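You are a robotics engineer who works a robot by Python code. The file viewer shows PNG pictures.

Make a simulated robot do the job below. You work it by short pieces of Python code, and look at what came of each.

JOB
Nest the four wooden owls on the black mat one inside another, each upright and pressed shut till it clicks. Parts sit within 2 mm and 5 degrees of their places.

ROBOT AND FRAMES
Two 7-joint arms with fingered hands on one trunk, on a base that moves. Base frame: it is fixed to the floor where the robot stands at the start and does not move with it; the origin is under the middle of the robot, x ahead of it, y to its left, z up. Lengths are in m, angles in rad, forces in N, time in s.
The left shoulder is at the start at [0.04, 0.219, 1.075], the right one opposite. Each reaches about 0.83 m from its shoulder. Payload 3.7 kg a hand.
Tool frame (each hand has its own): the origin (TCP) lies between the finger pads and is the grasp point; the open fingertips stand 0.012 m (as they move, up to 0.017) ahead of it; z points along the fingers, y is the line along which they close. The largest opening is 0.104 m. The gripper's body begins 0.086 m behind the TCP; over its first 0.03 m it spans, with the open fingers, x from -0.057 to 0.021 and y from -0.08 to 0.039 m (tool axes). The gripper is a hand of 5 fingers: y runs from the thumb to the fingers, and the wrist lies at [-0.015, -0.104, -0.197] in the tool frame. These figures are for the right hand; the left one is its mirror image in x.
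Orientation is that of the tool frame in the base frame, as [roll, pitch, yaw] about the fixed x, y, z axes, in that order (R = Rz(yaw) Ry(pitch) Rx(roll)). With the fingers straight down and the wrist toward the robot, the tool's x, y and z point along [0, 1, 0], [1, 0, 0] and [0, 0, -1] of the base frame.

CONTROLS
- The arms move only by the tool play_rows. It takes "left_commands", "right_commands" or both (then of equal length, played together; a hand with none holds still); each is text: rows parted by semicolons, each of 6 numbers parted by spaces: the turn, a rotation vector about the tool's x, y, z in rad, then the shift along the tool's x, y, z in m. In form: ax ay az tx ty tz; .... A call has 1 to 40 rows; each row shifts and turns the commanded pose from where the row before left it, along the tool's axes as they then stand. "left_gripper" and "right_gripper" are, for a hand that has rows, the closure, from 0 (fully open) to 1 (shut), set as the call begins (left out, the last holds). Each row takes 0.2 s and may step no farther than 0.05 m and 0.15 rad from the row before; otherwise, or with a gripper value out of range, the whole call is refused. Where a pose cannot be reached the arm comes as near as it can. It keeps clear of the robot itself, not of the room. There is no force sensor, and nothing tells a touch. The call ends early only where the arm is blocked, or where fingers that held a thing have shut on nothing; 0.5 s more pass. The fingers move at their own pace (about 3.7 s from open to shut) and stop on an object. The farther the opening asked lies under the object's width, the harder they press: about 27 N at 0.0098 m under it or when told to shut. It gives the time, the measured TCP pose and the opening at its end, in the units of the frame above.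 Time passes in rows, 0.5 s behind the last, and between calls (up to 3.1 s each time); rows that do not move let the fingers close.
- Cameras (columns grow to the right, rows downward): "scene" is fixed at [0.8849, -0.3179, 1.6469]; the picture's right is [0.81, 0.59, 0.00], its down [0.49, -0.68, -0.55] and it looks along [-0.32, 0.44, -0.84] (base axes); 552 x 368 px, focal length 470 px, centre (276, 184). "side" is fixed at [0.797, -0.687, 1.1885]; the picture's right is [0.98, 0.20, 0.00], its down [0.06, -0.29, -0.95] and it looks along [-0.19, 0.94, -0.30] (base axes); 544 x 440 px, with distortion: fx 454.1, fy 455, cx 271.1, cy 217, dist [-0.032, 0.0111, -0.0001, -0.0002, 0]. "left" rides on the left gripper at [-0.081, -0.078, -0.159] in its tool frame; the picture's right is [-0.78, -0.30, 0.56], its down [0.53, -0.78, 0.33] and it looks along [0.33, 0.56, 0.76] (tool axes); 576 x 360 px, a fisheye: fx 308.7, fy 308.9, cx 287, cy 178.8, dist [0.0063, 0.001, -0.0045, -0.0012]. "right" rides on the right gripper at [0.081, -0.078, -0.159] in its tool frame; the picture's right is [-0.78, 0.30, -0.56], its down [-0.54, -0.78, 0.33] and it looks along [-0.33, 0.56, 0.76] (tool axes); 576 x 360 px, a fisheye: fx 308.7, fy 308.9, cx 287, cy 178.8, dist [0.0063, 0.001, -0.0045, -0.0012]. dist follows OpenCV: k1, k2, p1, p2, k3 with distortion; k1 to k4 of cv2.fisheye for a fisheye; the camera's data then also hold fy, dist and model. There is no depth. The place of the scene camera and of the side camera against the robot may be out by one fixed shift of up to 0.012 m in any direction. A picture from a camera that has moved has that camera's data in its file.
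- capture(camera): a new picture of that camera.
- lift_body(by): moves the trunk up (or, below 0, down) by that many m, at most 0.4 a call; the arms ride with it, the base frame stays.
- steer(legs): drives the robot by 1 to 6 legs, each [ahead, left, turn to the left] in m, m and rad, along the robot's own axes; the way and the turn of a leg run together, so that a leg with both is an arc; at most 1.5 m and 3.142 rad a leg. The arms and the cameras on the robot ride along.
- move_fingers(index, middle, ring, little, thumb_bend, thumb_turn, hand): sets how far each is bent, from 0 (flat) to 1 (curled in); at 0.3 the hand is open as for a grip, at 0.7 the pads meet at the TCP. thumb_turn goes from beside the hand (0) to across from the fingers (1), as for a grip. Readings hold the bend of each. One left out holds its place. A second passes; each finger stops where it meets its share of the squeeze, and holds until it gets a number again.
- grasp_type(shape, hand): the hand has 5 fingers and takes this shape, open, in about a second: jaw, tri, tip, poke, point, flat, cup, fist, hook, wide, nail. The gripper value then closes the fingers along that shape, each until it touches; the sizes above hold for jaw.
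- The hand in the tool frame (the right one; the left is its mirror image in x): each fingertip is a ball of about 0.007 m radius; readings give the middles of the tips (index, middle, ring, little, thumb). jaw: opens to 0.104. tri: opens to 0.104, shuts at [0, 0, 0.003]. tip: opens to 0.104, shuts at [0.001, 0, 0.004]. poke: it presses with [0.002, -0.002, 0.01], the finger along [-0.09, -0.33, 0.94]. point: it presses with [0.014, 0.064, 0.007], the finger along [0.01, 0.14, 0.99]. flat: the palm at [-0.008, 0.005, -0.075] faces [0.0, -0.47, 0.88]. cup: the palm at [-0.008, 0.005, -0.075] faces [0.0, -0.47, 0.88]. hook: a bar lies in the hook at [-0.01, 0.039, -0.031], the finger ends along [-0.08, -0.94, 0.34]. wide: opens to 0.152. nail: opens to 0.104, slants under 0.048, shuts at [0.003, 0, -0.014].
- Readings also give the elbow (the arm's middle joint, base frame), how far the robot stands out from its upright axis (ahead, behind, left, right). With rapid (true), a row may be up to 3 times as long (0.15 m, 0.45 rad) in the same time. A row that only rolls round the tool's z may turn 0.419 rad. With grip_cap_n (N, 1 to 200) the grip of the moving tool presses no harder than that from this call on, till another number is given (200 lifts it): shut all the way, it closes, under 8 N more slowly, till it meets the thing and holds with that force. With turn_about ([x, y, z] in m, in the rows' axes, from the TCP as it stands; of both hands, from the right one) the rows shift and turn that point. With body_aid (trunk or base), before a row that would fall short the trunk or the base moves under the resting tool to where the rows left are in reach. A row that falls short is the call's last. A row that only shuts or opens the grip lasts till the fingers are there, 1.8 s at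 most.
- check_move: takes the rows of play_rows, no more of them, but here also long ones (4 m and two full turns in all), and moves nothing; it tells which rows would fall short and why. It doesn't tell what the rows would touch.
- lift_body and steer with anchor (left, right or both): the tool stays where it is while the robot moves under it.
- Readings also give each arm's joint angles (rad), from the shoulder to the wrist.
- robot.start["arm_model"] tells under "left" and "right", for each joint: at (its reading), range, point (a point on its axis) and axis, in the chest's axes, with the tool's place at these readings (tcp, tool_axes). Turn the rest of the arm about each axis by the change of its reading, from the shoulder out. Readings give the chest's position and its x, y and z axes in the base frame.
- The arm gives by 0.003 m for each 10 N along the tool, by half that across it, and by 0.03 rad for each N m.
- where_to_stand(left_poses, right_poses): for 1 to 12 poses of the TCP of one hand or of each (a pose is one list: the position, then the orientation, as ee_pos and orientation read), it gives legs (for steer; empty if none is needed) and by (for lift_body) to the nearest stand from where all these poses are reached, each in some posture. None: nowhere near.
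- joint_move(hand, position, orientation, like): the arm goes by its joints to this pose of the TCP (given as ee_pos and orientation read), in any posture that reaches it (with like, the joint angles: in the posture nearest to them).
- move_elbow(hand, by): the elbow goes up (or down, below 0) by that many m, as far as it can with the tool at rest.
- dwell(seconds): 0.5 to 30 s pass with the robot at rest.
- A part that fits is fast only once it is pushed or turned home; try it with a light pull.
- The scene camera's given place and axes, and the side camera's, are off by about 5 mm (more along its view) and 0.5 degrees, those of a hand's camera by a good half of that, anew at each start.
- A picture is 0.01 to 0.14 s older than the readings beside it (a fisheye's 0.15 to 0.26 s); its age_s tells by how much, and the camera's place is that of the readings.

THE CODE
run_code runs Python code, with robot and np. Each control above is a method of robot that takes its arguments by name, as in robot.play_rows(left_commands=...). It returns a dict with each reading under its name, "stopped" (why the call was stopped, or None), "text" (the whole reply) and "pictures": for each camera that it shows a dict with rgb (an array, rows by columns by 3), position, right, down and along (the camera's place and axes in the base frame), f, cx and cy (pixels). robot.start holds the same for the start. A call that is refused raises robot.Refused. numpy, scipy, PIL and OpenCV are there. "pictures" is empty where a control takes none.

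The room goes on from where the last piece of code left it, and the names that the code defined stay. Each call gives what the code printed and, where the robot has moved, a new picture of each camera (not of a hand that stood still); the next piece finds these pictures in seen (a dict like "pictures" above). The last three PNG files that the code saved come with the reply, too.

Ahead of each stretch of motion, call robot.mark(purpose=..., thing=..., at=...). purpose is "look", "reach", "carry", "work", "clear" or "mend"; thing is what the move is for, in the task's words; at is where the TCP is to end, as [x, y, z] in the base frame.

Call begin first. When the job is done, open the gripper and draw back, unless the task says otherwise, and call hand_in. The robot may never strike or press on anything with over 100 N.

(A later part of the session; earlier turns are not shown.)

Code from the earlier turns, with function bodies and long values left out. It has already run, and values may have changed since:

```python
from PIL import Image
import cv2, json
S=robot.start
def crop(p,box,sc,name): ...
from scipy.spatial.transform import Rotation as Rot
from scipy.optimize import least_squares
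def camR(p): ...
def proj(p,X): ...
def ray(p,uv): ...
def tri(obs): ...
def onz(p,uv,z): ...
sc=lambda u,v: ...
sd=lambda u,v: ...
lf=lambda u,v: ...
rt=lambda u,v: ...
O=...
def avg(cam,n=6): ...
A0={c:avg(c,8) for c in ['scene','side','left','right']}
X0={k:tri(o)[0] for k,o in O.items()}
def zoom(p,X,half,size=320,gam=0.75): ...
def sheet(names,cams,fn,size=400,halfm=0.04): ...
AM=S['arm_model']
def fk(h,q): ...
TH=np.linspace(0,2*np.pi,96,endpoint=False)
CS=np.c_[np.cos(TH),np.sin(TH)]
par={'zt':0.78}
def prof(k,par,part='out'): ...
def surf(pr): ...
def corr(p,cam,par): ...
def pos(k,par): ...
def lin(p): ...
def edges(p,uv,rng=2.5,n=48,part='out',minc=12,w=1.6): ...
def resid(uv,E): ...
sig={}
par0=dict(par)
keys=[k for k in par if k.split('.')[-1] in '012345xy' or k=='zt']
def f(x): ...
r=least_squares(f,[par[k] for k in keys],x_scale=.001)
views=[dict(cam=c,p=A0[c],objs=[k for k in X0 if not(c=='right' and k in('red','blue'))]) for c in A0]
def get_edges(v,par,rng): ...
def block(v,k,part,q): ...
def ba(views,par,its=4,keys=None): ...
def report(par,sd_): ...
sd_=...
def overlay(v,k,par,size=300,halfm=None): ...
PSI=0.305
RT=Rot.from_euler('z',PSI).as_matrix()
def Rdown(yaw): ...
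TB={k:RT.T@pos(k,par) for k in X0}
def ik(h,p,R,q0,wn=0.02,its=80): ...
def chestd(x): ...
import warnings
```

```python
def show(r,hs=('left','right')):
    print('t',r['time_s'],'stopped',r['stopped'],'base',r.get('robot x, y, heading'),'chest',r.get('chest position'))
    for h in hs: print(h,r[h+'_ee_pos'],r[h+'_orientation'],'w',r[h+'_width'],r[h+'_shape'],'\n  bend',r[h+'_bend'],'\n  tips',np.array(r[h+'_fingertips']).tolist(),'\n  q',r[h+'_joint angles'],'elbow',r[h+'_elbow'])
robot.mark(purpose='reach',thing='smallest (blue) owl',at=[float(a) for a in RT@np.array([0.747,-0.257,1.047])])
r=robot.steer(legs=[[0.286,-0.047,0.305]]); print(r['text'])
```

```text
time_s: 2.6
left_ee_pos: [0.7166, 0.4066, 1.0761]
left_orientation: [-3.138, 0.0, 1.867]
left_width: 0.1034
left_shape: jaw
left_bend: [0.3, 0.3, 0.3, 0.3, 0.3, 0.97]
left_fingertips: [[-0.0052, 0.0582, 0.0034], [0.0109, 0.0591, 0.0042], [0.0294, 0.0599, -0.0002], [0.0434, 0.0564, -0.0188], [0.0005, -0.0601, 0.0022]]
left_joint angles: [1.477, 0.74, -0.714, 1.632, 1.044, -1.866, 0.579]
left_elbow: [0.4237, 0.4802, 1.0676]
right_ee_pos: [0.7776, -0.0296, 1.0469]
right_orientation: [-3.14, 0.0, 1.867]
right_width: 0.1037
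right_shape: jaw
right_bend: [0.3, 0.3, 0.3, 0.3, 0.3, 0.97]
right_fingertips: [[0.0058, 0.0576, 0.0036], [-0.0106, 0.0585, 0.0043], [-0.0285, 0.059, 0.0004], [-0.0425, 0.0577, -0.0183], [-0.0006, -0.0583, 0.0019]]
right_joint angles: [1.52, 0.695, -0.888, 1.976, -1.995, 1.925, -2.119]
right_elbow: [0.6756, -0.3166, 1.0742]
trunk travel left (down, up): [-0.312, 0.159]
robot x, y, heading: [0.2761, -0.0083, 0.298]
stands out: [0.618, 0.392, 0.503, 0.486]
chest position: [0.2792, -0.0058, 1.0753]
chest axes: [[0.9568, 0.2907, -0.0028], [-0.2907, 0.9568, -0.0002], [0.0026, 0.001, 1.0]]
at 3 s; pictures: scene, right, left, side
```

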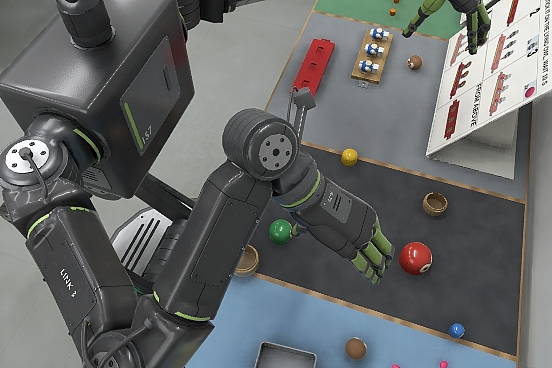

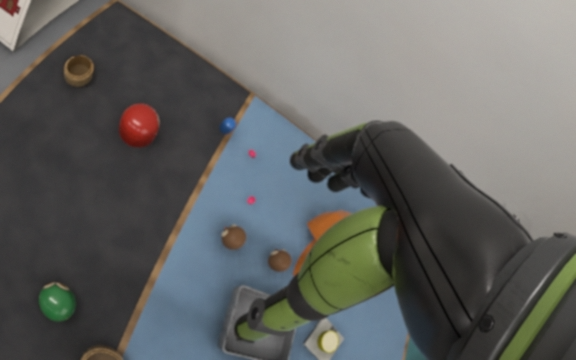

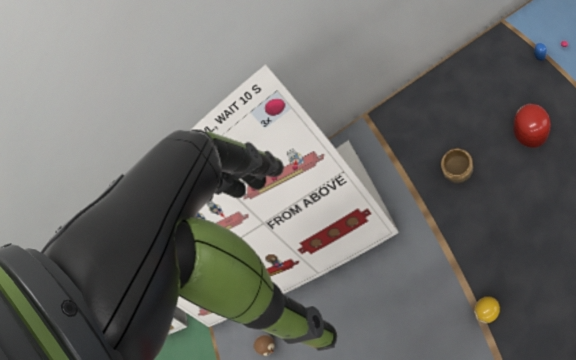

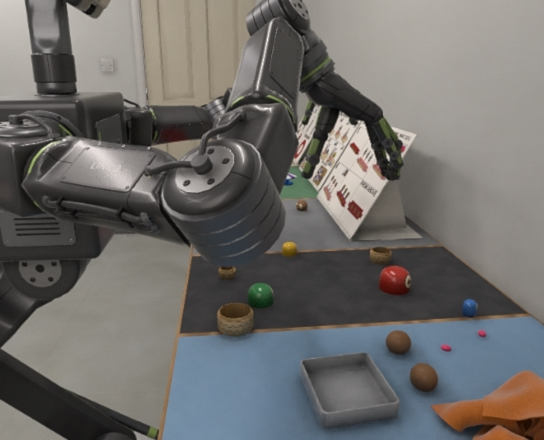

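```python
def pose(r,h): return np.array(r[h+'_ee_pos']),Rot.from_euler('xyz',r[h+'_orientation']).as_matrix()
A1={c:avg(c,4) for c in ['left','right']}
log=[(S,A0),(r,A1)]
def camrel(r,p,h):
    t,R=pose(r,h); return R.T@(p['position']-t),Rot.from_matrix(R.T@camR(p)).as_rotvec()
for h in ['left','right']:
    for rr,A in log: print(h,*camrel(rr,A[h],h))
views+=[dict(cam='left',p=A1['left'],objs=['blue','red','cM','yellow']),dict(cam='right',p=A1['right'],objs=['blue','red','cM','green'])]
for rng in (3,1.5,1.2):
    for v in views[-2:]: get_edges(v,par,rng)
    sd_=ba(views,par)
report(par,sd_); print([round(v['mad'],2) for v in views])
Image.fromarray(np.vstack([np.hstack([overlay(v,k,par,300) for k in v['objs']]) for v in views[-2:]])).save('a.png')
```

```text
left [-0.0799 -0.077  -0.1583] [-0.6742 -0.6706 -2.5086]
left [-0.0799 -0.0775 -0.1573] [-0.6716 -0.6719 -2.5054]
right [ 0.0805 -0.079  -0.1591] [-0.6734  0.6708  2.5056]
right [ 0.0813 -0.0784 -0.1595] [-0.6736  0.6668  2.5085]
zt zt=0.7822(0.0023)
yellow x=0.6399(0.0014) y=0.2938(0.0014) R=0.0172(0.0001) H=0.0263(0.0007) n=3.9825(0.4257) m=3.1863(0.5812)
green x=0.6252(0.0017) y=0.0497(0.0017) R=0.0235(0.0001) H=0.0338(0.0008) n=4.1514(0.3351) m=2.6056(0.5438)
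red x=0.8712(0.0019) y=0.1563(0.0017) R=0.0293(0.0001) H=0.0420(0.0008) n=4.3556(0.2992) m=2.8647(0.4615)
blue x=0.9939(0.0021) y=0.0719(0.0020) R=0.0111(0.0002) H=0.0119(0.0020) hs=0.0166(0.0019) n=2.7959(0.6241) m=2.1563(0.6277) a=0.1822(0.0196) k=2.9644(0.5747)
cS x=0.5328(0.0015) y=0.1441(0.0015) R=0.0179(0.0001) hs=0.0159(0.0004) lip=0.0034(0.0003) dl=0.0045(0.0007) di=0.0052(0.0002) a=0.1812(0.0128) k=2.4130(0.3870)
cM x=0.8476(0.0017) y=0.2909(0.0015) R=0.0236(0.0002) hs=0.0227(0.0003) lip=0.0031(0.0003) dl=0.0046(0.0006) di=0.0050(0.0002) a=0.1259(0.0090) k=3.3902(0.4613)
cL x=0.6039(0.0018) y=-0.0458(0.0019) R=0.0297(0.0002) hs=0.0274(0.0005) lip=0.0043(0.0005) dl=0.0024(0.0003) di=0.0048(0.0002) a=0.0584(0.0066) k=3.3314(0.6077)
scene 0=-0.0103(0.0026) 1=0.0009(0.0025) 2=0.0148(0.0027) 3=0.0053(0.0016) 4=0.0080(0.0018) 5=-0.0025(0.0015) b=0.0041(0.0534)
side 0=-0.0040(0.0028) 1=0.0032(0.0024) 2=0.0042(0.0031) 3=-0.0047(0.0009) 4=0.0006(0.0017) 5=0.0007(0.0008) b=0.0849(0.0482)
left 0=-0.0024(0.0016) 1=-0.0015(0.0014) 2=0.0032(0.0020) 3=0.0021(0.0013) 4=0.0049(0.0010) 5=-0.0056(0.0015) b=-0.0707(0.0634)
right 0=0.0013(0.0018) 1=0.0003(0.0016) 2=0.0012(0.0022) 3=-0.0057(0.0018) 4=-0.0002(0.0016) 5=-0.0044(0.0014) b=0.0625(0.0668)
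[np.float64(0.15), np.float64(0.15), np.float64(0.17), np.float64(0.17), np.float64(0.17), np.float64(0.17)]
at 3 s; pictures: a.png
```

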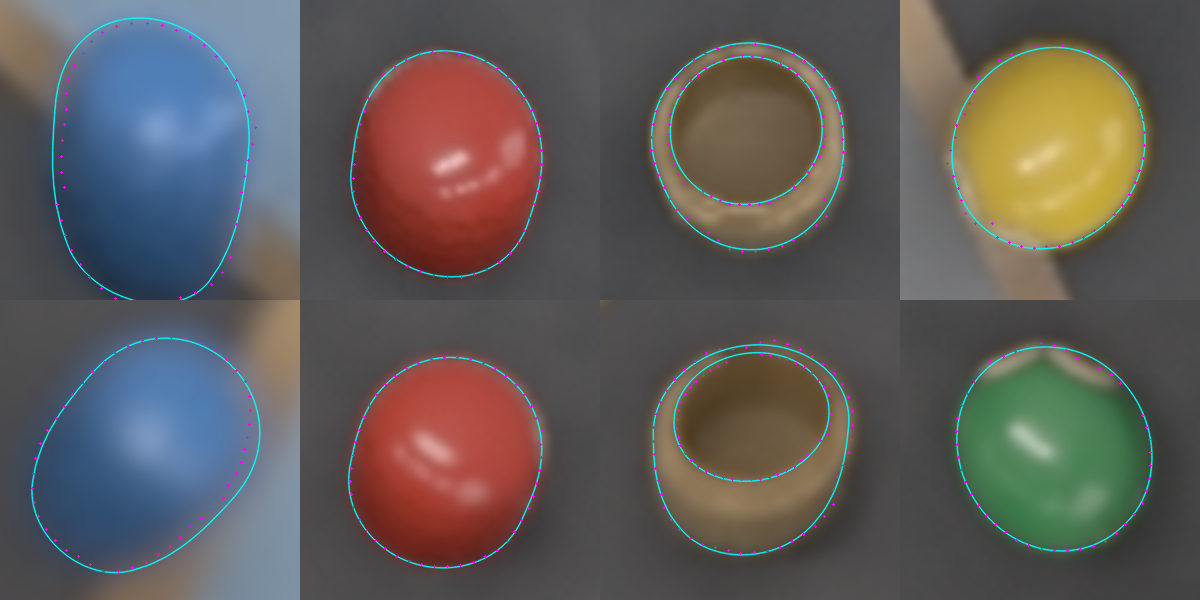

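```python
from scipy.spatial.transform import Slerp
from scipy.special import comb
cmd={h:[np.array(r[h+'_ee_pos']),Rdown(0.297)] for h in ['left','right']}
def bez(pts,n=400):
    pts=np.array(pts,float); d=len(pts)-1; u=np.linspace(0,1,n)[:,None]
    return sum(comb(d,i)*u**i*(1-u)**(d-i)*pts[i] for i in range(d+1))
def plan(h,to,R1=None,via=(),v=0.04,w=0.12,n=None,start=None,rot=(0,1)):
    t0,R0=start or cmd[h]; R1=R0 if R1 is None else R1
    C=bez([t0,*via,to]); s=np.r_[0,np.cumsum(np.linalg.norm(np.diff(C,axis=0),axis=1))]+np.linspace(0,1e-9,len(C))
    ang=np.linalg.norm(Rot.from_matrix(R0.T@R1).as_rotvec())
    n=n or max(1,int(np.ceil(1.5*max(s[-1]/v,ang/w/(rot[1]-rot[0])))))
    u=np.arange(1,n+1)/n; u=3*u**2-2*u**3
    sl=Slerp([0,1],Rot.from_matrix([R0,R1]))
    return [(np.array([np.interp(a*s[-1],s,C[:,j]) for j in range(3)]),sl(np.clip((a-rot[0])/(rot[1]-rot[0]),0,1)).as_matrix()) for a in u]
def rows(h,path):
    t,R=cmd[h]; out=[]
    for t1,R1 in path:
        out.append(' '.join('%.6f'%a for a in np.r_[Rot.from_matrix(R.T@R1).as_rotvec(),R.T@(t1-t)])); t,R=t1,R1
    return '; '.join(out)
def hold(h,n): return [tuple(cmd[h])]*n
def check(**paths): print(robot.check_move(**{h+'_commands':rows(h,p) for h,p in paths.items()})['text'])
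def play(left=None,right=None,**kw):
    global r
    ps={h:p for h,p in dict(left=left,right=right).items() if p}
    r=robot.play_rows(**{h+'_commands':rows(h,p) for h,p in ps.items()},**kw)
    for h,p in ps.items(): cmd[h]=[p[-1][0].copy(),p[-1][1].copy()]
    show(r,ps)
    for h in ps:
        t,R=pose(r,h); print('  err mm',np.round(1000*(t-cmd[h][0]),1),'rot',np.round(Rot.from_matrix(R@cmd[h][1].T).as_rotvec(),4))
    if r['stopped']: print(r['text'])
    return r
def mark(purpose,thing,at): robot.mark(purpose=purpose,thing=thing,at=[round(float(a),4) for a in at])
Z=np.array([0,0,1.])
Rb=Rdown(PSI+0.05)
pre=pos('blue',par)+Z*0.065-Rb@np.array([-0.0025,0.001,0])
path=plan('right',pre,Rb,via=[pre+Z*0.12])
check(right=path+plan('right',pre-Z*0.04,start=path[-1]))
print(len(path))
```

```text
every row is in reach
right fingertips at the last pose, as now bent (base frame): [[1.042, 0.097, 0.805], [1.049, 0.082, 0.804], [1.055, 0.066, 0.808], [1.058, 0.051, 0.827], [0.934, 0.051, 0.806]]
13
at 3 s; pictures: scene, side
```

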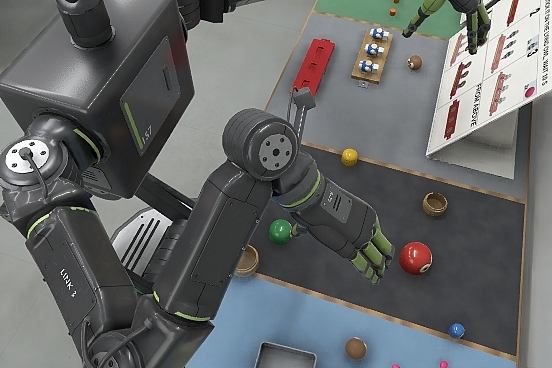

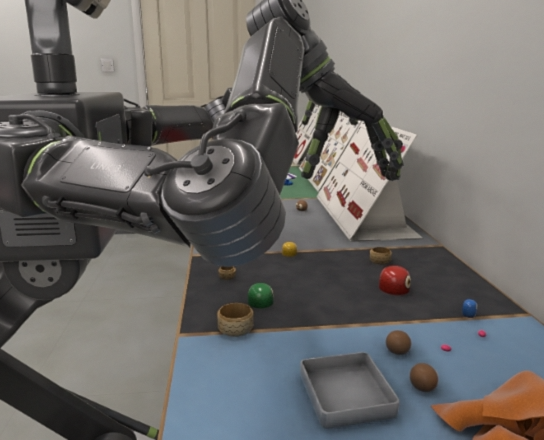

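```python
mark('reach','smallest (blue) owl',pre-Z*0.037)
r=robot.grasp_type(shape='tri',hand='right'); show(r,['right'])
play(right=path,right_gripper=0.55)
```

```text
t 3.5 stopped None base [0.2762, -0.0083, 0.298] chest [0.2776, -0.0074, 1.0746]
right [0.7753, -0.0297, 1.0461] [3.141, 0.0, 1.867] w 0.102 tri 
  bend [0.31, 0.3, 0.92, 0.92, 0.3, 0.97] 
  tips [[0.0095, 0.0579, 0.003], [-0.0083, 0.0592, 0.0042], [-0.0245, -0.0066, -0.0503], [-0.0373, -0.0096, -0.0554], [-0.0006, -0.0583, 0.0019]] 
  q [1.52, 0.695, -0.888, 1.977, -1.997, 1.925, -2.119] elbow [0.6756, -0.3166, 1.0742]
t 7.2 stopped None base [0.2761, -0.0083, 0.298] chest [0.2784, -0.0057, 1.0802]
right [0.9902, 0.0709, 0.8481] [-3.138, 0.005, 1.919] w 0.0446 tri 
  bend [0.52, 0.52, 0.95, 0.96, 0.53, 1.0] 
  tips [[0.009, 0.0298, 0.0038], [-0.0092, 0.03, 0.0045], [-0.0257, -0.0067, -0.0549], [-0.0366, -0.0079, -0.0623], [0.0003, -0.0314, 0.0028]] 
  q [1.375, 0.298, -1.243, 0.913, -2.227, 1.11, -2.56] elbow [0.6916, -0.1888, 1.0263]
  err mm [-1.9 -3.   0.9] rot [-0.0059  0.0017 -0.0068]
at 7 s; pictures: scene, right, side
```

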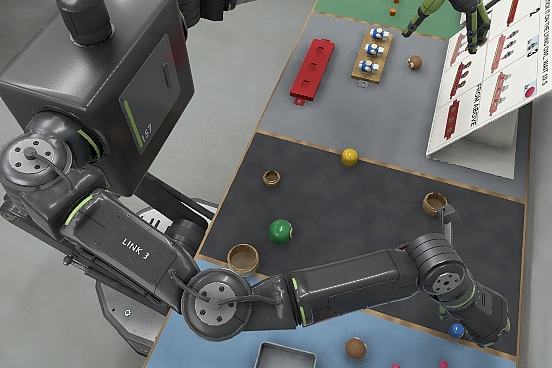

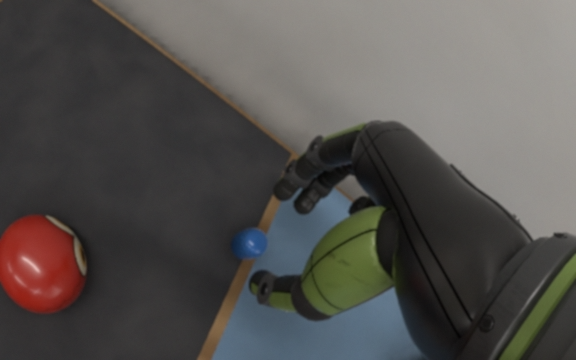

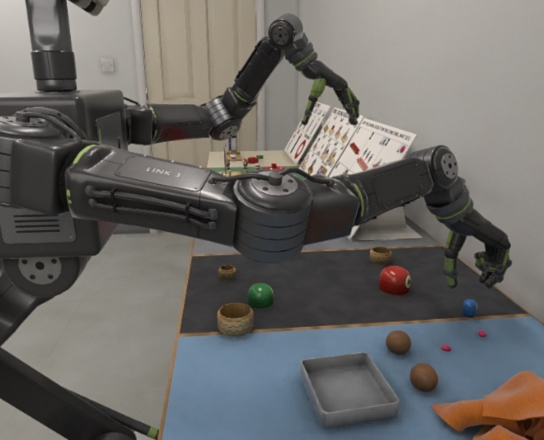

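```python
def vcam(v,par):
    q=corr(v['p'],v['cam'],par)
    return corr(q,v['id'],par) if 'id' in v else q
def addid(v):
    if v['cam'] in('left','right') and 'id' not in v:
        v['id']='v%d'%sum(1 for k in par if k.startswith('v') and k.endswith('.0'))
        for i in range(6):
            k=f"{v['id']}.{i}"; par[k]=par0[k]=0.; sig[k]=.0005 if i<3 else .0015
def get_edges(v,par,rng):
    v['E']={}; q=vcam(v,par)
    for k in v['objs']:
        for part in (['out','in'] if k[0]=='c' else ['out']):
            E=edges(v['p'],proj(q,surf(prof(k,par,part))+pos(k,par)),rng,part=part)
            if 'mask' in v and len(E): E=E[~v['mask'][np.round(E[:,1]).astype(int),np.round(E[:,0]).astype(int)]]
            if len(E)>5: v['E'][k,part]=E
def block(v,k,part,q):
    E=v['E'][k,part]; X=surf(prof(k,q,part))+pos(k,q)
    return (resid(proj(vcam(v,q),X),E)-q[v['cam']+'.b']*(1 if part=='out' else -1))/v.get('s',.5)
def ba(views,par,its=3,keys=None):
    keys=keys or list(par); ix={k:i for i,k in enumerate(keys)}; sg=np.array([sig[k] for k in keys])
    for it in range(its):
        Hs=np.diag(1/sg**2); g=np.array([par[k]-par0[k] for k in keys])/sg**2
        for v in views:
            al=[]
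            for (k,part) in v['E']:
                ks=[a for a in keys if a=='zt' or a.split('.')[0] in (k,v['cam'],v.get('id'))]
                r0=block(v,k,part,par); J=[]
                for a in ks:
                    h=1e-3 if sig[a]>.06 else 2e-5; q=dict(par); q[a]+=h; J.append((block(v,k,part,q)-r0)/h)
                J=np.array(J).T; w=1/(1+r0**2); I=[ix[a] for a in ks]
                Hs[np.ix_(I,I)]+=J.T@(J*w[:,None]); g[I]+=J.T@(w*r0); al+=list(r0*v.get('s',.5))
            v['mad']=float(np.median(np.abs(al)))
        dx=-np.linalg.solve(Hs,g)
        for k,d in zip(keys,dx): par[k]+=d
    return dict(zip(keys,np.sqrt(np.diag(np.linalg.inv(Hs)))))
def addviews(new,rngs=(4,2,1.5)):
    for v in new: views.append(v)
    for v in views: addid(v)
    for rng in rngs:
        for v in new: get_edges(v,par,rng)
        sd_=ba(views,par)
    report({k:a for k,a in par.items() if k[0]!='v' or any(k.split('.')[0]==v.get('id') for v in new)},sd_); print([round(v['mad'],2) for v in views])
A2={c:avg(c,4) for c in ['right','side']}; log.append((r,A2))
print(camrel(r,A2['right'],'right'))
addviews([dict(cam='right',p=A2['right'],objs=['blue','red'])])
def tips(r,h):
    t,R=pose(r,h); return np.array(r[h+'_fingertips'])@R.T+t
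SPH=np.array([[np.cos(a)*np.cos(b),np.sin(a)*np.cos(b),np.sin(b)] for a in np.linspace(0,6.28,30) for b in np.linspace(-1.57,1.57,15)])
def draw(q,X,halfm,shapes,size=700,Es=()):
    im,M=zoom(q,X,halfm*q['f']/np.linalg.norm(X-q['position']),size); im=im.copy()
    for Sx in shapes:
        uv=proj(q,Sx)@M[:,:2].T+M[:,2]
        cv2.polylines(im,[(cv2.convexHull(uv.astype(np.float32))*16).astype(np.int32)],True,(0,255,255),1,cv2.LINE_AA,4)
    for E in Es:
        for e in E: cv2.circle(im,tuple(int(a) for a in np.round(M[:,:2]@e[:2]+M[:,2])),2,(255,0,255),-1)
    return im
sh=[t+SPH*.007 for t in tips(r,'right')[[0,1,4]]]+[surf(prof('blue',par))+pos('blue',par)]
X=pose(r,'right')[0]-Z*.025
Image.fromarray(np.hstack([draw(vcam(views[-1],par),X,.06,sh),draw(corr(A2['side'],'side',par),X,.06,sh)])).save('a.png')
Image.fromarray(np.hstack([overlay(views[-1],k,par,500) for k in ['blue','red']])).save('b.png')
```

```text
(array([ 0.0817, -0.0789, -0.1578]), array([-0.6742,  0.6732,  2.5078]))
zt zt=0.7860(0.0023)
yellow x=0.6390(0.0016) y=0.2939(0.0016) R=0.0172(0.0001) H=0.0266(0.0008) n=3.9037(0.4601) m=3.0578(0.5923)
green x=0.6241(0.0018) y=0.0515(0.0017) R=0.0235(0.0001) H=0.0335(0.0009) n=3.9395(0.3801) m=2.8781(0.5494)
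red x=0.8689(0.0018) y=0.1573(0.0017) R=0.0294(0.0001) H=0.0418(0.0009) n=4.3341(0.3227) m=2.7978(0.4699)
blue x=0.9910(0.0020) y=0.0733(0.0019) R=0.0112(0.0001) H=0.0134(0.0019) hs=0.0146(0.0018) n=3.1508(0.5947) m=2.4051(0.6271) a=0.1774(0.0210) k=3.2704(0.5783)
cS x=0.5324(0.0016) y=0.1452(0.0016) R=0.0179(0.0001) hs=0.0160(0.0005) lip=0.0033(0.0004) dl=0.0043(0.0007) di=0.0054(0.0002) a=0.1914(0.0186) k=2.6798(0.4386)
cM x=0.8456(0.0018) y=0.2911(0.0016) R=0.0237(0.0002) hs=0.0225(0.0004) lip=0.0030(0.0003) dl=0.0043(0.0007) di=0.0053(0.0002) a=0.1159(0.0098) k=2.8237(0.5094)
cL x=0.6029(0.0018) y=-0.0432(0.0018) R=0.0296(0.0002) hs=0.0271(0.0006) lip=0.0043(0.0006) dl=0.0024(0.0004) di=0.0051(0.0002) a=0.0583(0.0081) k=3.2813(0.6297)
scene 0=-0.0088(0.0029) 1=-0.0037(0.0026) 2=0.0179(0.0025) 3=0.0040(0.0019) 4=0.0069(0.0024) 5=-0.0012(0.0016) b=-0.0660(0.0487)
side 0=-0.0051(0.0028) 1=-0.0004(0.0024) 2=0.0093(0.0026) 3=-0.0050(0.0012) 4=0.0010(0.0019) 5=0.0014(0.0010) b=0.0342(0.0462)
left 0=-0.0021(0.0016) 1=-0.0011(0.0016) 2=0.0016(0.0021) 3=0.0022(0.0017) 4=0.0020(0.0019) 5=-0.0050(0.0020) b=-0.1600(0.0561)
right 0=-0.0013(0.0018) 1=-0.0006(0.0017) 2=-0.0007(0.0023) 3=-0.0036(0.0020) 4=0.0023(0.0021) 5=-0.0029(0.0018) b=-0.0325(0.0628)
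v4 0=-0.0002(0.0004) 1=-0.0003(0.0005) 2=0.0005(0.0005) 3=0.0009(0.0013) 4=0.0003(0.0014) 5=0.0003(0.0013)
[0.15, 0.17, 0.16, 0.15, 0.14, 0.17, 0.15]
at 7 s; pictures: a.png, b.png
```

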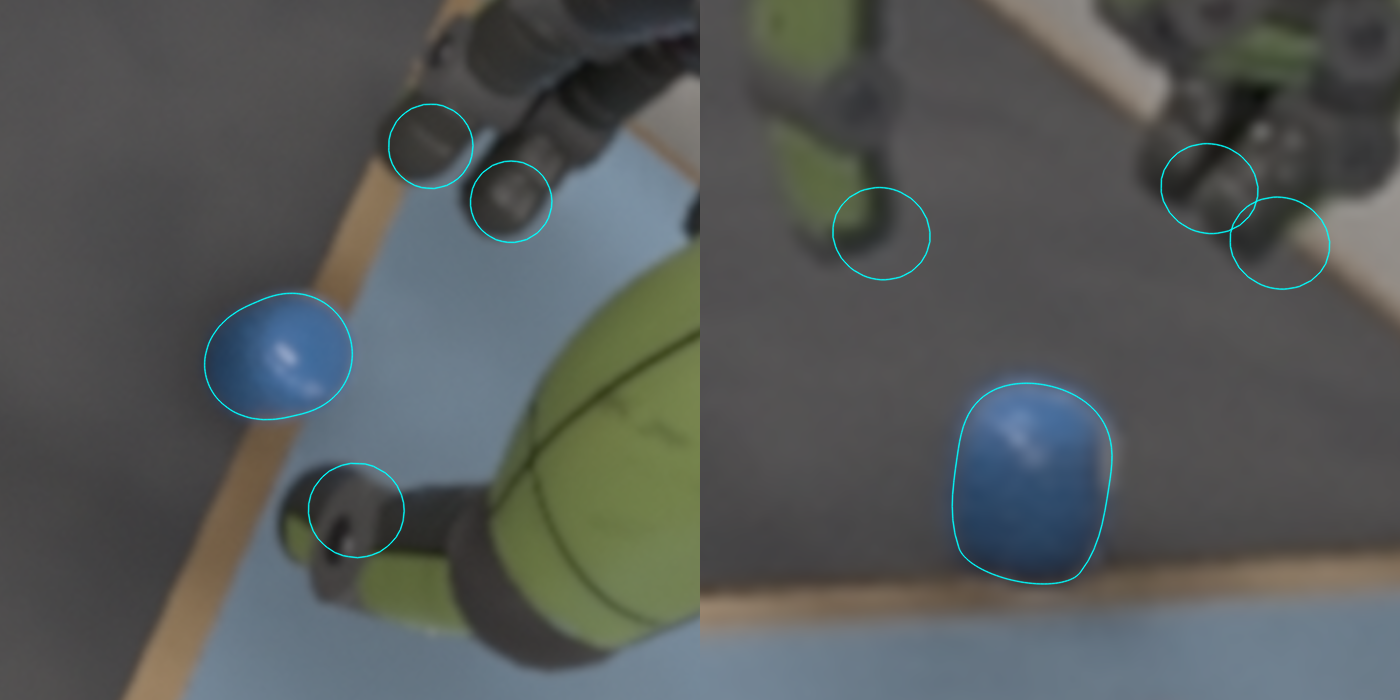

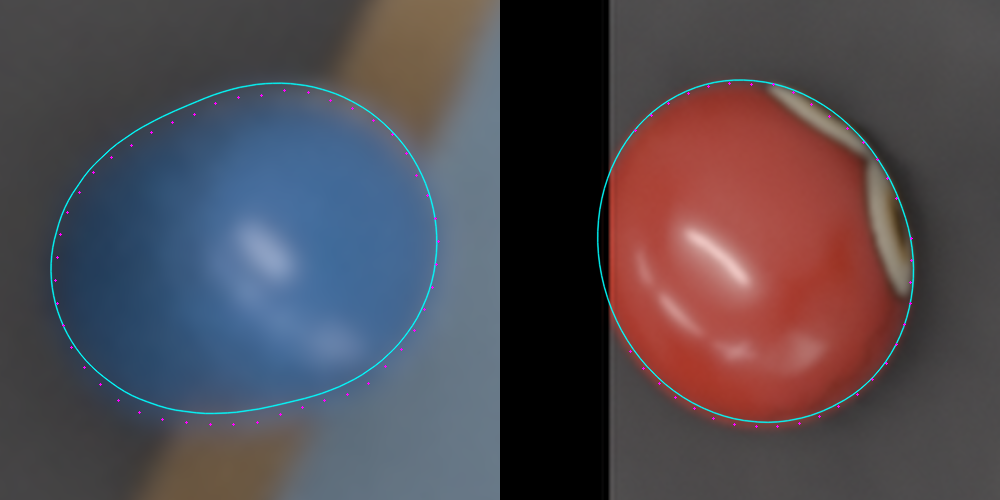

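```python
ims=[];Ms=[]
for rr,A,cam,h in [(S,A0,'side','right'),(S,A0,'side','left'),(S,A0,'scene','left'),(S,A0,'right','right'),(S,A0,'left','left'),(S,A0,'scene','right')]:
    q=corr(A[cam],cam,par); X=pose(rr,h)[0]+Z*.01
    ims.append(draw(q,X,.085,[t+SPH*.007 for t in tips(rr,h)],600)); Ms.append(zoom(q,X,.085*q['f']/np.linalg.norm(X-q['position']),600)[1])
Image.fromarray(np.vstack([np.hstack(ims[:3]),np.hstack(ims[3:])])).save('a.png')
X=pose(r,'right')[0]-Z*.025
qa=vcam(views[-1],par); qb=corr(A2['side'],'side',par)
Ma=zoom(qa,X,.06*qa['f']/np.linalg.norm(X-qa['position']),700)[1]; Mb=zoom(qb,X,.06*qb['f']/np.linalg.norm(X-qb['position']),700)[1]
```

```text
at 7 s; pictures: a.png
```

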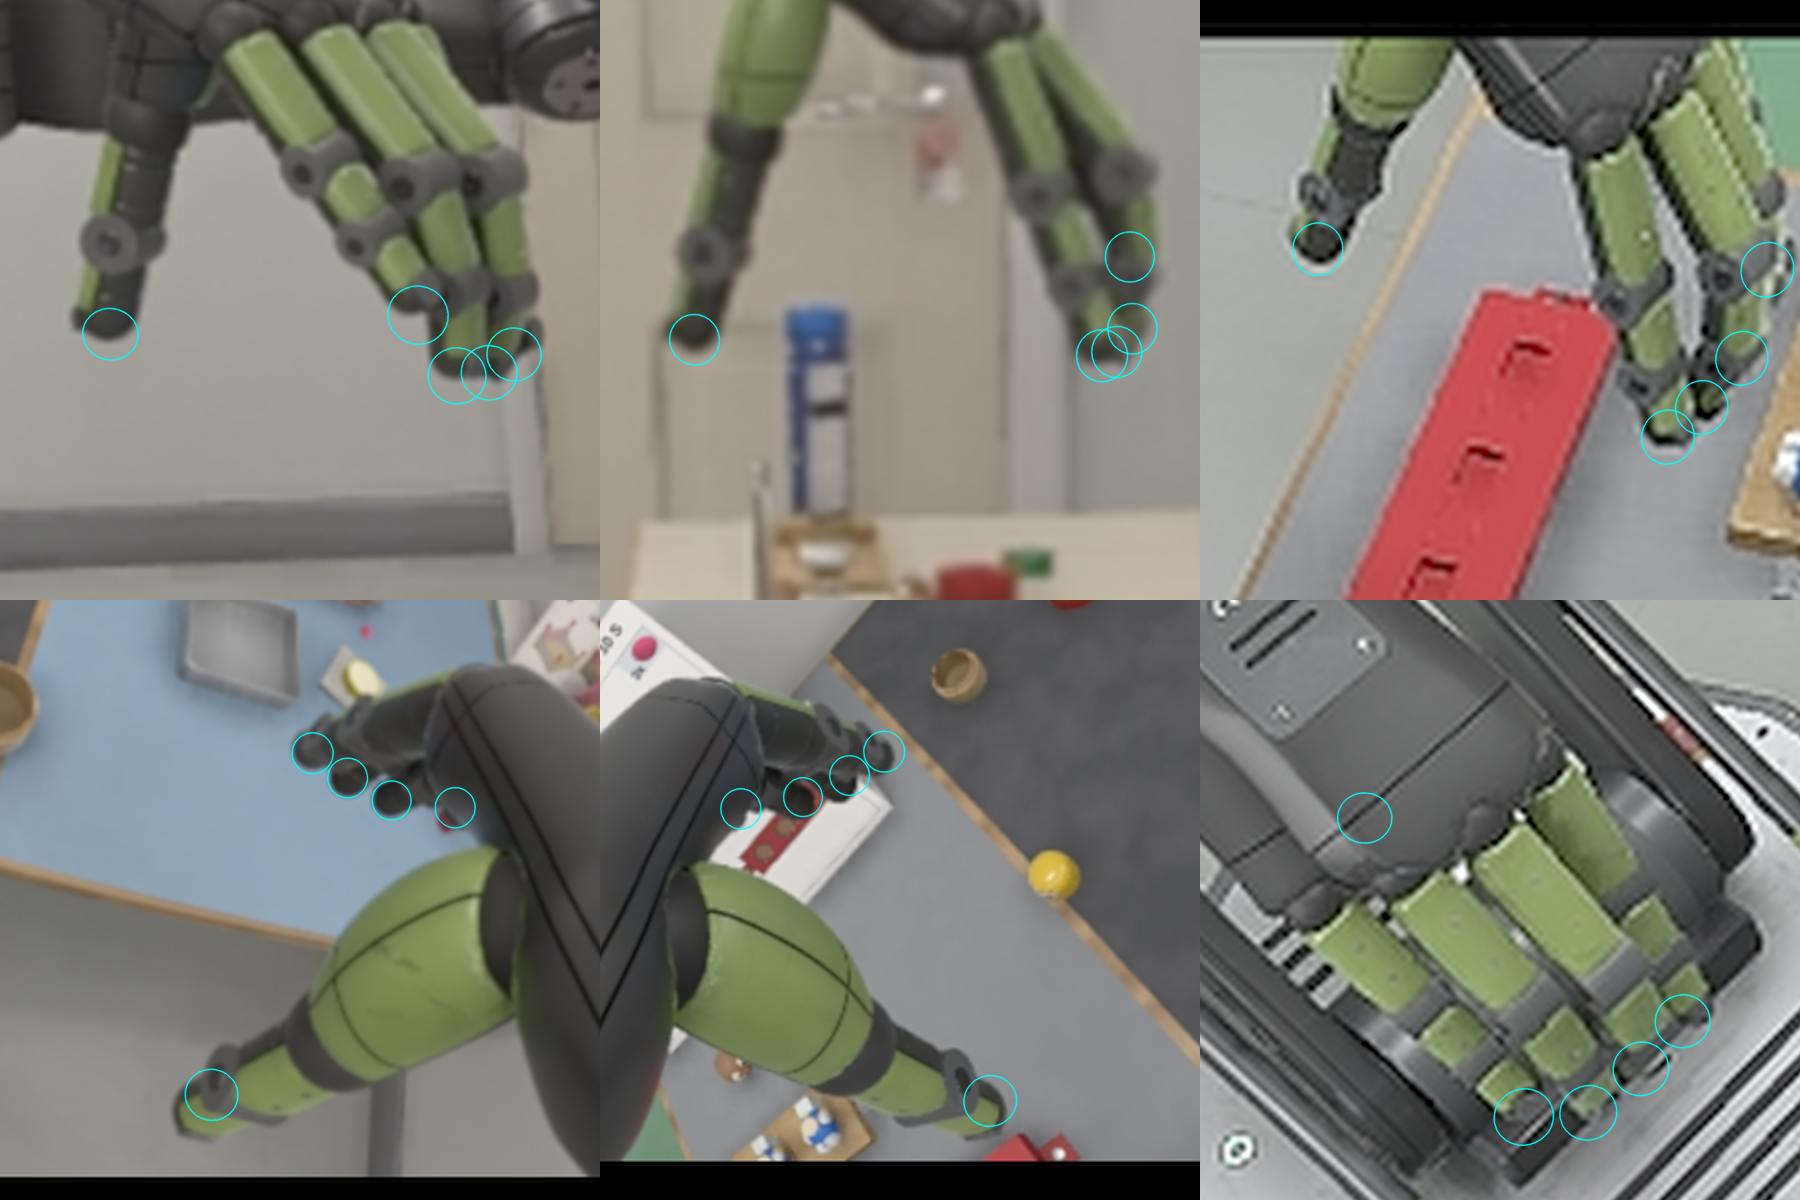

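```python
PT=[]
def addpt(p,cam,M,uv,X,s=.0012,rel=None):
    u=np.linalg.solve(M[:,:2],np.array(uv)-M[:,2]); PT.append((p,cam,u,X,s*p['f']/np.linalg.norm(X-p['position'])))
NOM={}
for h,sg in [('right',1),('left',-1)]:
    Rc=Rot.from_rotvec([-.6734,.6707*sg,2.5072*sg]).as_matrix(); q=dict(A0[h]); q['position']=np.array([.0808*sg,-.0781,-.1586]); q['right'],q['down'],q['along']=Rc.T; NOM[h]=q
for i,uv in [(4,(106,312)),(2,(455,352)),(1,(490,354))]: addpt(A0['side'],'side',Ms[0],uv,tips(S,'right')[i])
for i,uv in [(4,(94,326)),(0,(505,338))]: addpt(A0['side'],'side',Ms[1],uv,tips(S,'left')[i])
for i,uv in [(4,(119,239)),(0,(466,420)),(1,(503,397))]: addpt(A0['scene'],'scene',Ms[2],uv,tips(S,'left')[i],.0015)
for i,uv in [(0,(311,151)),(1,(346,177)),(2,(391,200))]: addpt(NOM['right'],'right',Ms[3],uv,np.array(S['right_fingertips'][i]),.0008)
for i,uv in [(0,(275,153)),(1,(241,180)),(2,(194,200))]: addpt(NOM['left'],'left',Ms[4],uv,np.array(S['left_fingertips'][i]),.0008)
for i,uv in [(0,(421,140)),(1,(502,194))]: addpt(NOM['right'],'right',Ma,uv,np.array(r['right_fingertips'][i]),.0008)
for i,uv in [(4,(143,213)),(0,(487,170)),(1,(543,215))]: addpt(A2['side'],'side',Mb,uv,tips(r,'right')[i])
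def ptres(q): return np.concatenate([(proj(corr(p,c,q),X)[0]-u)/s for p,c,u,X,s in PT])
def ba(views,par,its=3,keys=None):
    keys=keys or list(par); ix={k:i for i,k in enumerate(keys)}; sg=np.array([sig[k] for k in keys])
    for it in range(its):
        Hs=np.diag(1/sg**2); g=np.array([par[k]-par0[k] for k in keys])/sg**2
        def acc(fn,ks,c=1):
            r0=fn(par); J=[]
            if not ks: return r0
            for a in ks:
                h=1e-3 if sig[a]>.06 else 2e-5; q=dict(par); q[a]+=h; J.append((fn(q)-r0)/h)
            J=np.array(J).T; w=1/(1+(r0/c)**2); I=[ix[a] for a in ks]
            Hs[np.ix_(I,I)]+=J.T@(J*w[:,None]); g[I]+=J.T@(w*r0); return r0
        for v in views:
            al=[]
            for (k,part) in v['E']:
                al+=list(acc(lambda q:block(v,k,part,q),[a for a in keys if a=='zt' or a.split('.')[0] in (k,v['cam'],v.get('id'))])*v.get('s',.5))
            v['mad']=float(np.median(np.abs(al)))
        acc(ptres,[a for a in keys if a.split('.')[0] in ('scene','side','left','right')],3)
        dx=-np.linalg.solve(Hs,g)
        for k,d in zip(keys,dx): par[k]+=d
    return dict(zip(keys,np.sqrt(np.diag(np.linalg.inv(Hs)))))
for v in views: v['s']=.7
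addviews([],(1,1)); print(np.round(ptres(par),1))
t,R=pose(r,'right'); print('blue in tool',R.T@(pos('blue',par)-t))
```

```text
zt zt=0.7820(0.0005)
yellow x=0.6411(0.0004) y=0.2929(0.0006) R=0.0173(0.0002) H=0.0268(0.0010) n=3.7275(0.4930) m=2.9566(0.6172)
green x=0.6264(0.0004) y=0.0495(0.0005) R=0.0236(0.0002) H=0.0335(0.0011) n=3.8334(0.4236) m=2.8691(0.5874)
red x=0.8718(0.0004) y=0.1561(0.0005) R=0.0294(0.0001) H=0.0423(0.0011) n=4.3693(0.3821) m=2.7443(0.5364)
blue x=0.9944(0.0005) y=0.0720(0.0005) R=0.0112(0.0001) H=0.0134(0.0022) hs=0.0150(0.0020) n=3.0866(0.6224) m=2.4481(0.6552) a=0.1919(0.0257) k=3.2669(0.6084)
cS x=0.5343(0.0004) y=0.1435(0.0005) R=0.0179(0.0002) hs=0.0156(0.0006) lip=0.0034(0.0005) dl=0.0040(0.0007) di=0.0054(0.0003) a=0.1852(0.0234) k=2.7180(0.5279)
cM x=0.8483(0.0005) y=0.2902(0.0005) R=0.0237(0.0002) hs=0.0227(0.0005) lip=0.0030(0.0005) dl=0.0037(0.0008) di=0.0053(0.0003) a=0.1213(0.0128) k=2.8909(0.5621)
cL x=0.6052(0.0004) y=-0.0456(0.0005) R=0.0298(0.0002) hs=0.0268(0.0007) lip=0.0045(0.0007) dl=0.0026(0.0005) di=0.0051(0.0003) a=0.0567(0.0103) k=3.1510(0.6560)
scene 0=-0.0087(0.0022) 1=0.0002(0.0021) 2=0.0168(0.0010) 3=0.0034(0.0022) 4=0.0074(0.0024) 5=-0.0030(0.0012) b=-0.0683(0.0604)
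side 0=-0.0034(0.0014) 1=0.0042(0.0010) 2=0.0059(0.0010) 3=-0.0047(0.0012) 4=0.0009(0.0016) 5=-0.0008(0.0009) b=0.0238(0.0578)
left 0=-0.0001(0.0006) 1=-0.0023(0.0006) 2=0.0039(0.0007) 3=0.0020(0.0018) 4=0.0017(0.0020) 5=-0.0059(0.0016) b=-0.1666(0.0687)
right 0=-0.0004(0.0006) 1=0.0005(0.0005) 2=0.0034(0.0007) 3=-0.0021(0.0020) 4=0.0020(0.0021) 5=-0.0034(0.0015) b=-0.0336(0.0768)
[0.15, 0.16, 0.16, 0.16, 0.15, 0.19, 0.16]
[ 1.   1.1 -0.2  1.1 -0.8  0.2 -0.6 -0.1 -1.8  1.  -0.3 -0.9  0.1  0.4 -0.5 -0.8 -0.   0.1  0.3 -0.1  0.3 -0.2 -0.   0.6 -0.2 -0.8  0.  -0.1 -0.7 -0.  -0.5
  0.6  2.4 -0.9  0.1 -1.   2.   0.3]
blue in tool [-0.0001  0.0045  0.0661]
at 7 s; pictures: none, as the robot has not moved
```

```python
for h in ['left','right']:
    for rr,A in log:
        if h in A: print(h,A[h]['position'],camR(A[h])[2],rr[h+'_ee_pos'])
def hp(p,h):
    R=camR(p)@camR(NOM[h]).T; return p['position']-R@NOM[h]['position'],R
t,R=hp(A2['right'],'right'); print(t,Rot.from_matrix(R@Rb.T).as_rotvec())
print(R.T@(pos('blue',par)-t))
```

```text
left [0.4632 0.1881 1.2352] [-0.5562 -0.3315 -0.7621] [0.5402, 0.2679, 1.0769]
left [0.6663 0.3077 1.2337] [-0.5549 -0.3298 -0.7638] [0.7166, 0.4066, 1.0761]
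right [ 0.3929 -0.0864  1.2063] [ 0.5566 -0.3312 -0.7619] [0.4717, -0.167, 1.0472]
right [0.6791 0.0253 1.2065] [ 0.5555 -0.3283 -0.764 ] [0.7776, -0.0296, 1.0469]
right [0.8884 0.1217 1.0058] [ 0.5595 -0.3281 -0.7611] [0.9902, 0.0709, 0.8481]
[0.9894 0.0715 0.8475] [-0.005  -0.0001 -0.0076]
[-0.001   0.005   0.0655]
at 7 s; pictures: none, as the robot has not moved
```

```python
def meas(h,rr=None,p=None):
    rr=rr or r; p=p or rr['pictures'].get(h) or robot.capture(camera=h)['pictures'][h]
    t1,R1=pose(rr,h); t2,R2=hp(p,h); return .35*t1+.65*t2,Rot.from_matrix([R1,R2]).mean([.35,.65]).as_matrix()
def sync(h):
    cmd[h]=list(meas(h))
sync('right')
g=pos('blue',par)+Z*0.024-Rb@np.array([0,0.0005,0])
mark('reach','smallest (blue) owl',g)
play(right=plan('right',g,Rb,via=[g+Z*.025],n=5),right_gripper=0.66)
def look(h,n=4,others=('side',)):
    A={c:avg(c,n) for c in (h,)+tuple(others)}; log.append((r,A)); return A
A3=look('right')
t,R=meas('right'); print(hp(A3['right'],'right')[0]-g,R.T@(pos('blue',par)-t))
def view2(A,X,sh,halfm=.05,fn='a.png',size=700):
    Image.fromarray(np.hstack([draw(corr(A[c],c,par),X,halfm,sh,size) for c in A])).save(fn)
view2(A3,g,[t+SPH*.007 for t in tips(r,'right')[[0,1,4]]]+[surf(prof('blue',par))+pos('blue',par)])
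```

```text
t 8.5 stopped None base [0.2761, -0.0083, 0.298] chest [0.2785, -0.0056, 1.0802]
right [0.9924, 0.0713, 0.8064] [-3.14, -0.003, 1.929] w 0.0347 tri 
  bend [0.56, 0.56, 0.95, 0.96, 0.58, 1.0] 
  tips [[0.0089, 0.0251, 0.0035], [-0.0086, 0.0247, 0.0045], [-0.0257, -0.0067, -0.0549], [-0.0368, -0.0076, -0.0618], [-0.0001, -0.0253, 0.0029]] 
  q [1.319, 0.279, -1.258, 0.853, -2.236, 1.018, -2.578] elbow [0.6867, -0.1871, 1.0075]
  err mm [-1.5 -0.5  0.4] rot [0.0023 0.0025 0.0032]
[-0.0015  0.0009  0.0015] [-0.001   0.0018  0.0251]
at 9 s; pictures: scene, right, side, a.png
```

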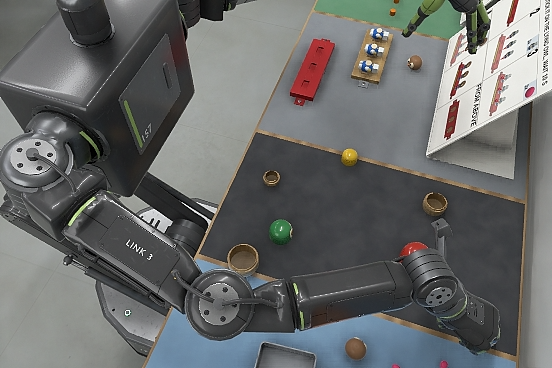

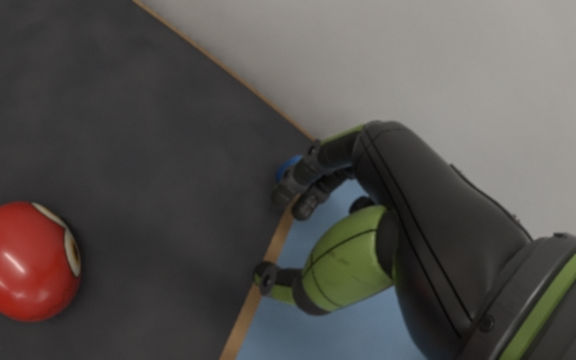

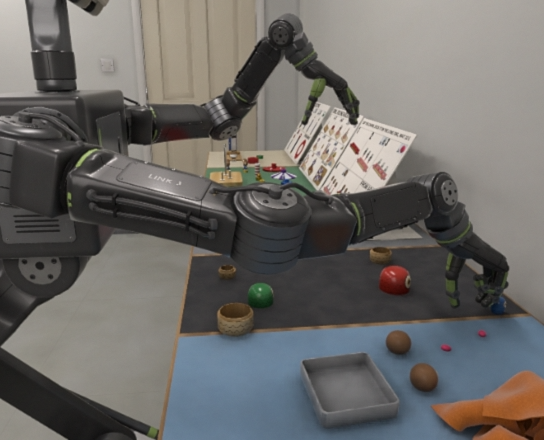

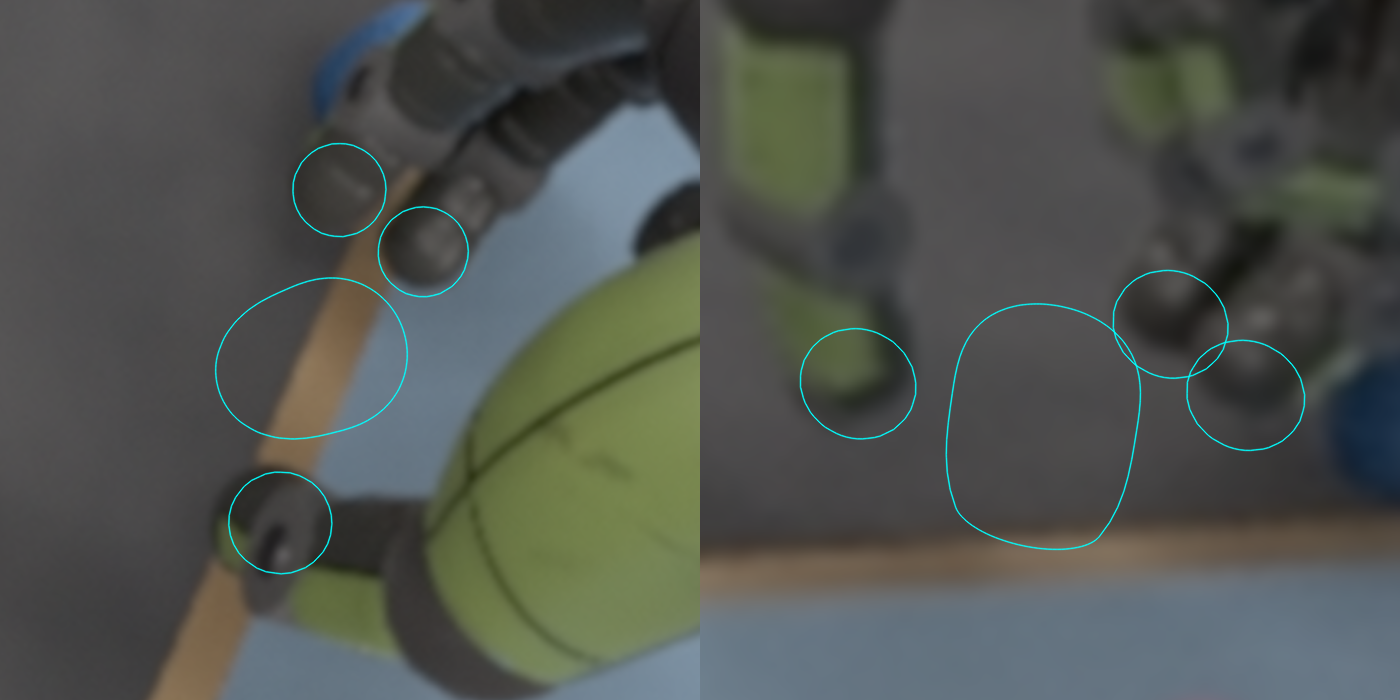

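```python
A3.update({c:avg(c,4) for c in ['left','scene']})
X=pos('blue',par)+RT@[0.045,0,0.015]
ims=[draw(corr(A3[c],c,par),X,.06,[],700) for c in A3]
Image.fromarray(np.vstack([np.hstack(ims[:2]),np.hstack(ims[2:])])).save('a.png')
for c in ['right','side']: print(np.abs(r['pictures'][c]['rgb'].astype(float)-A3[c]['rgbf']).max() if c in r['pictures'] else None)
```

```text
None
None
at 9 s; pictures: a.png
```

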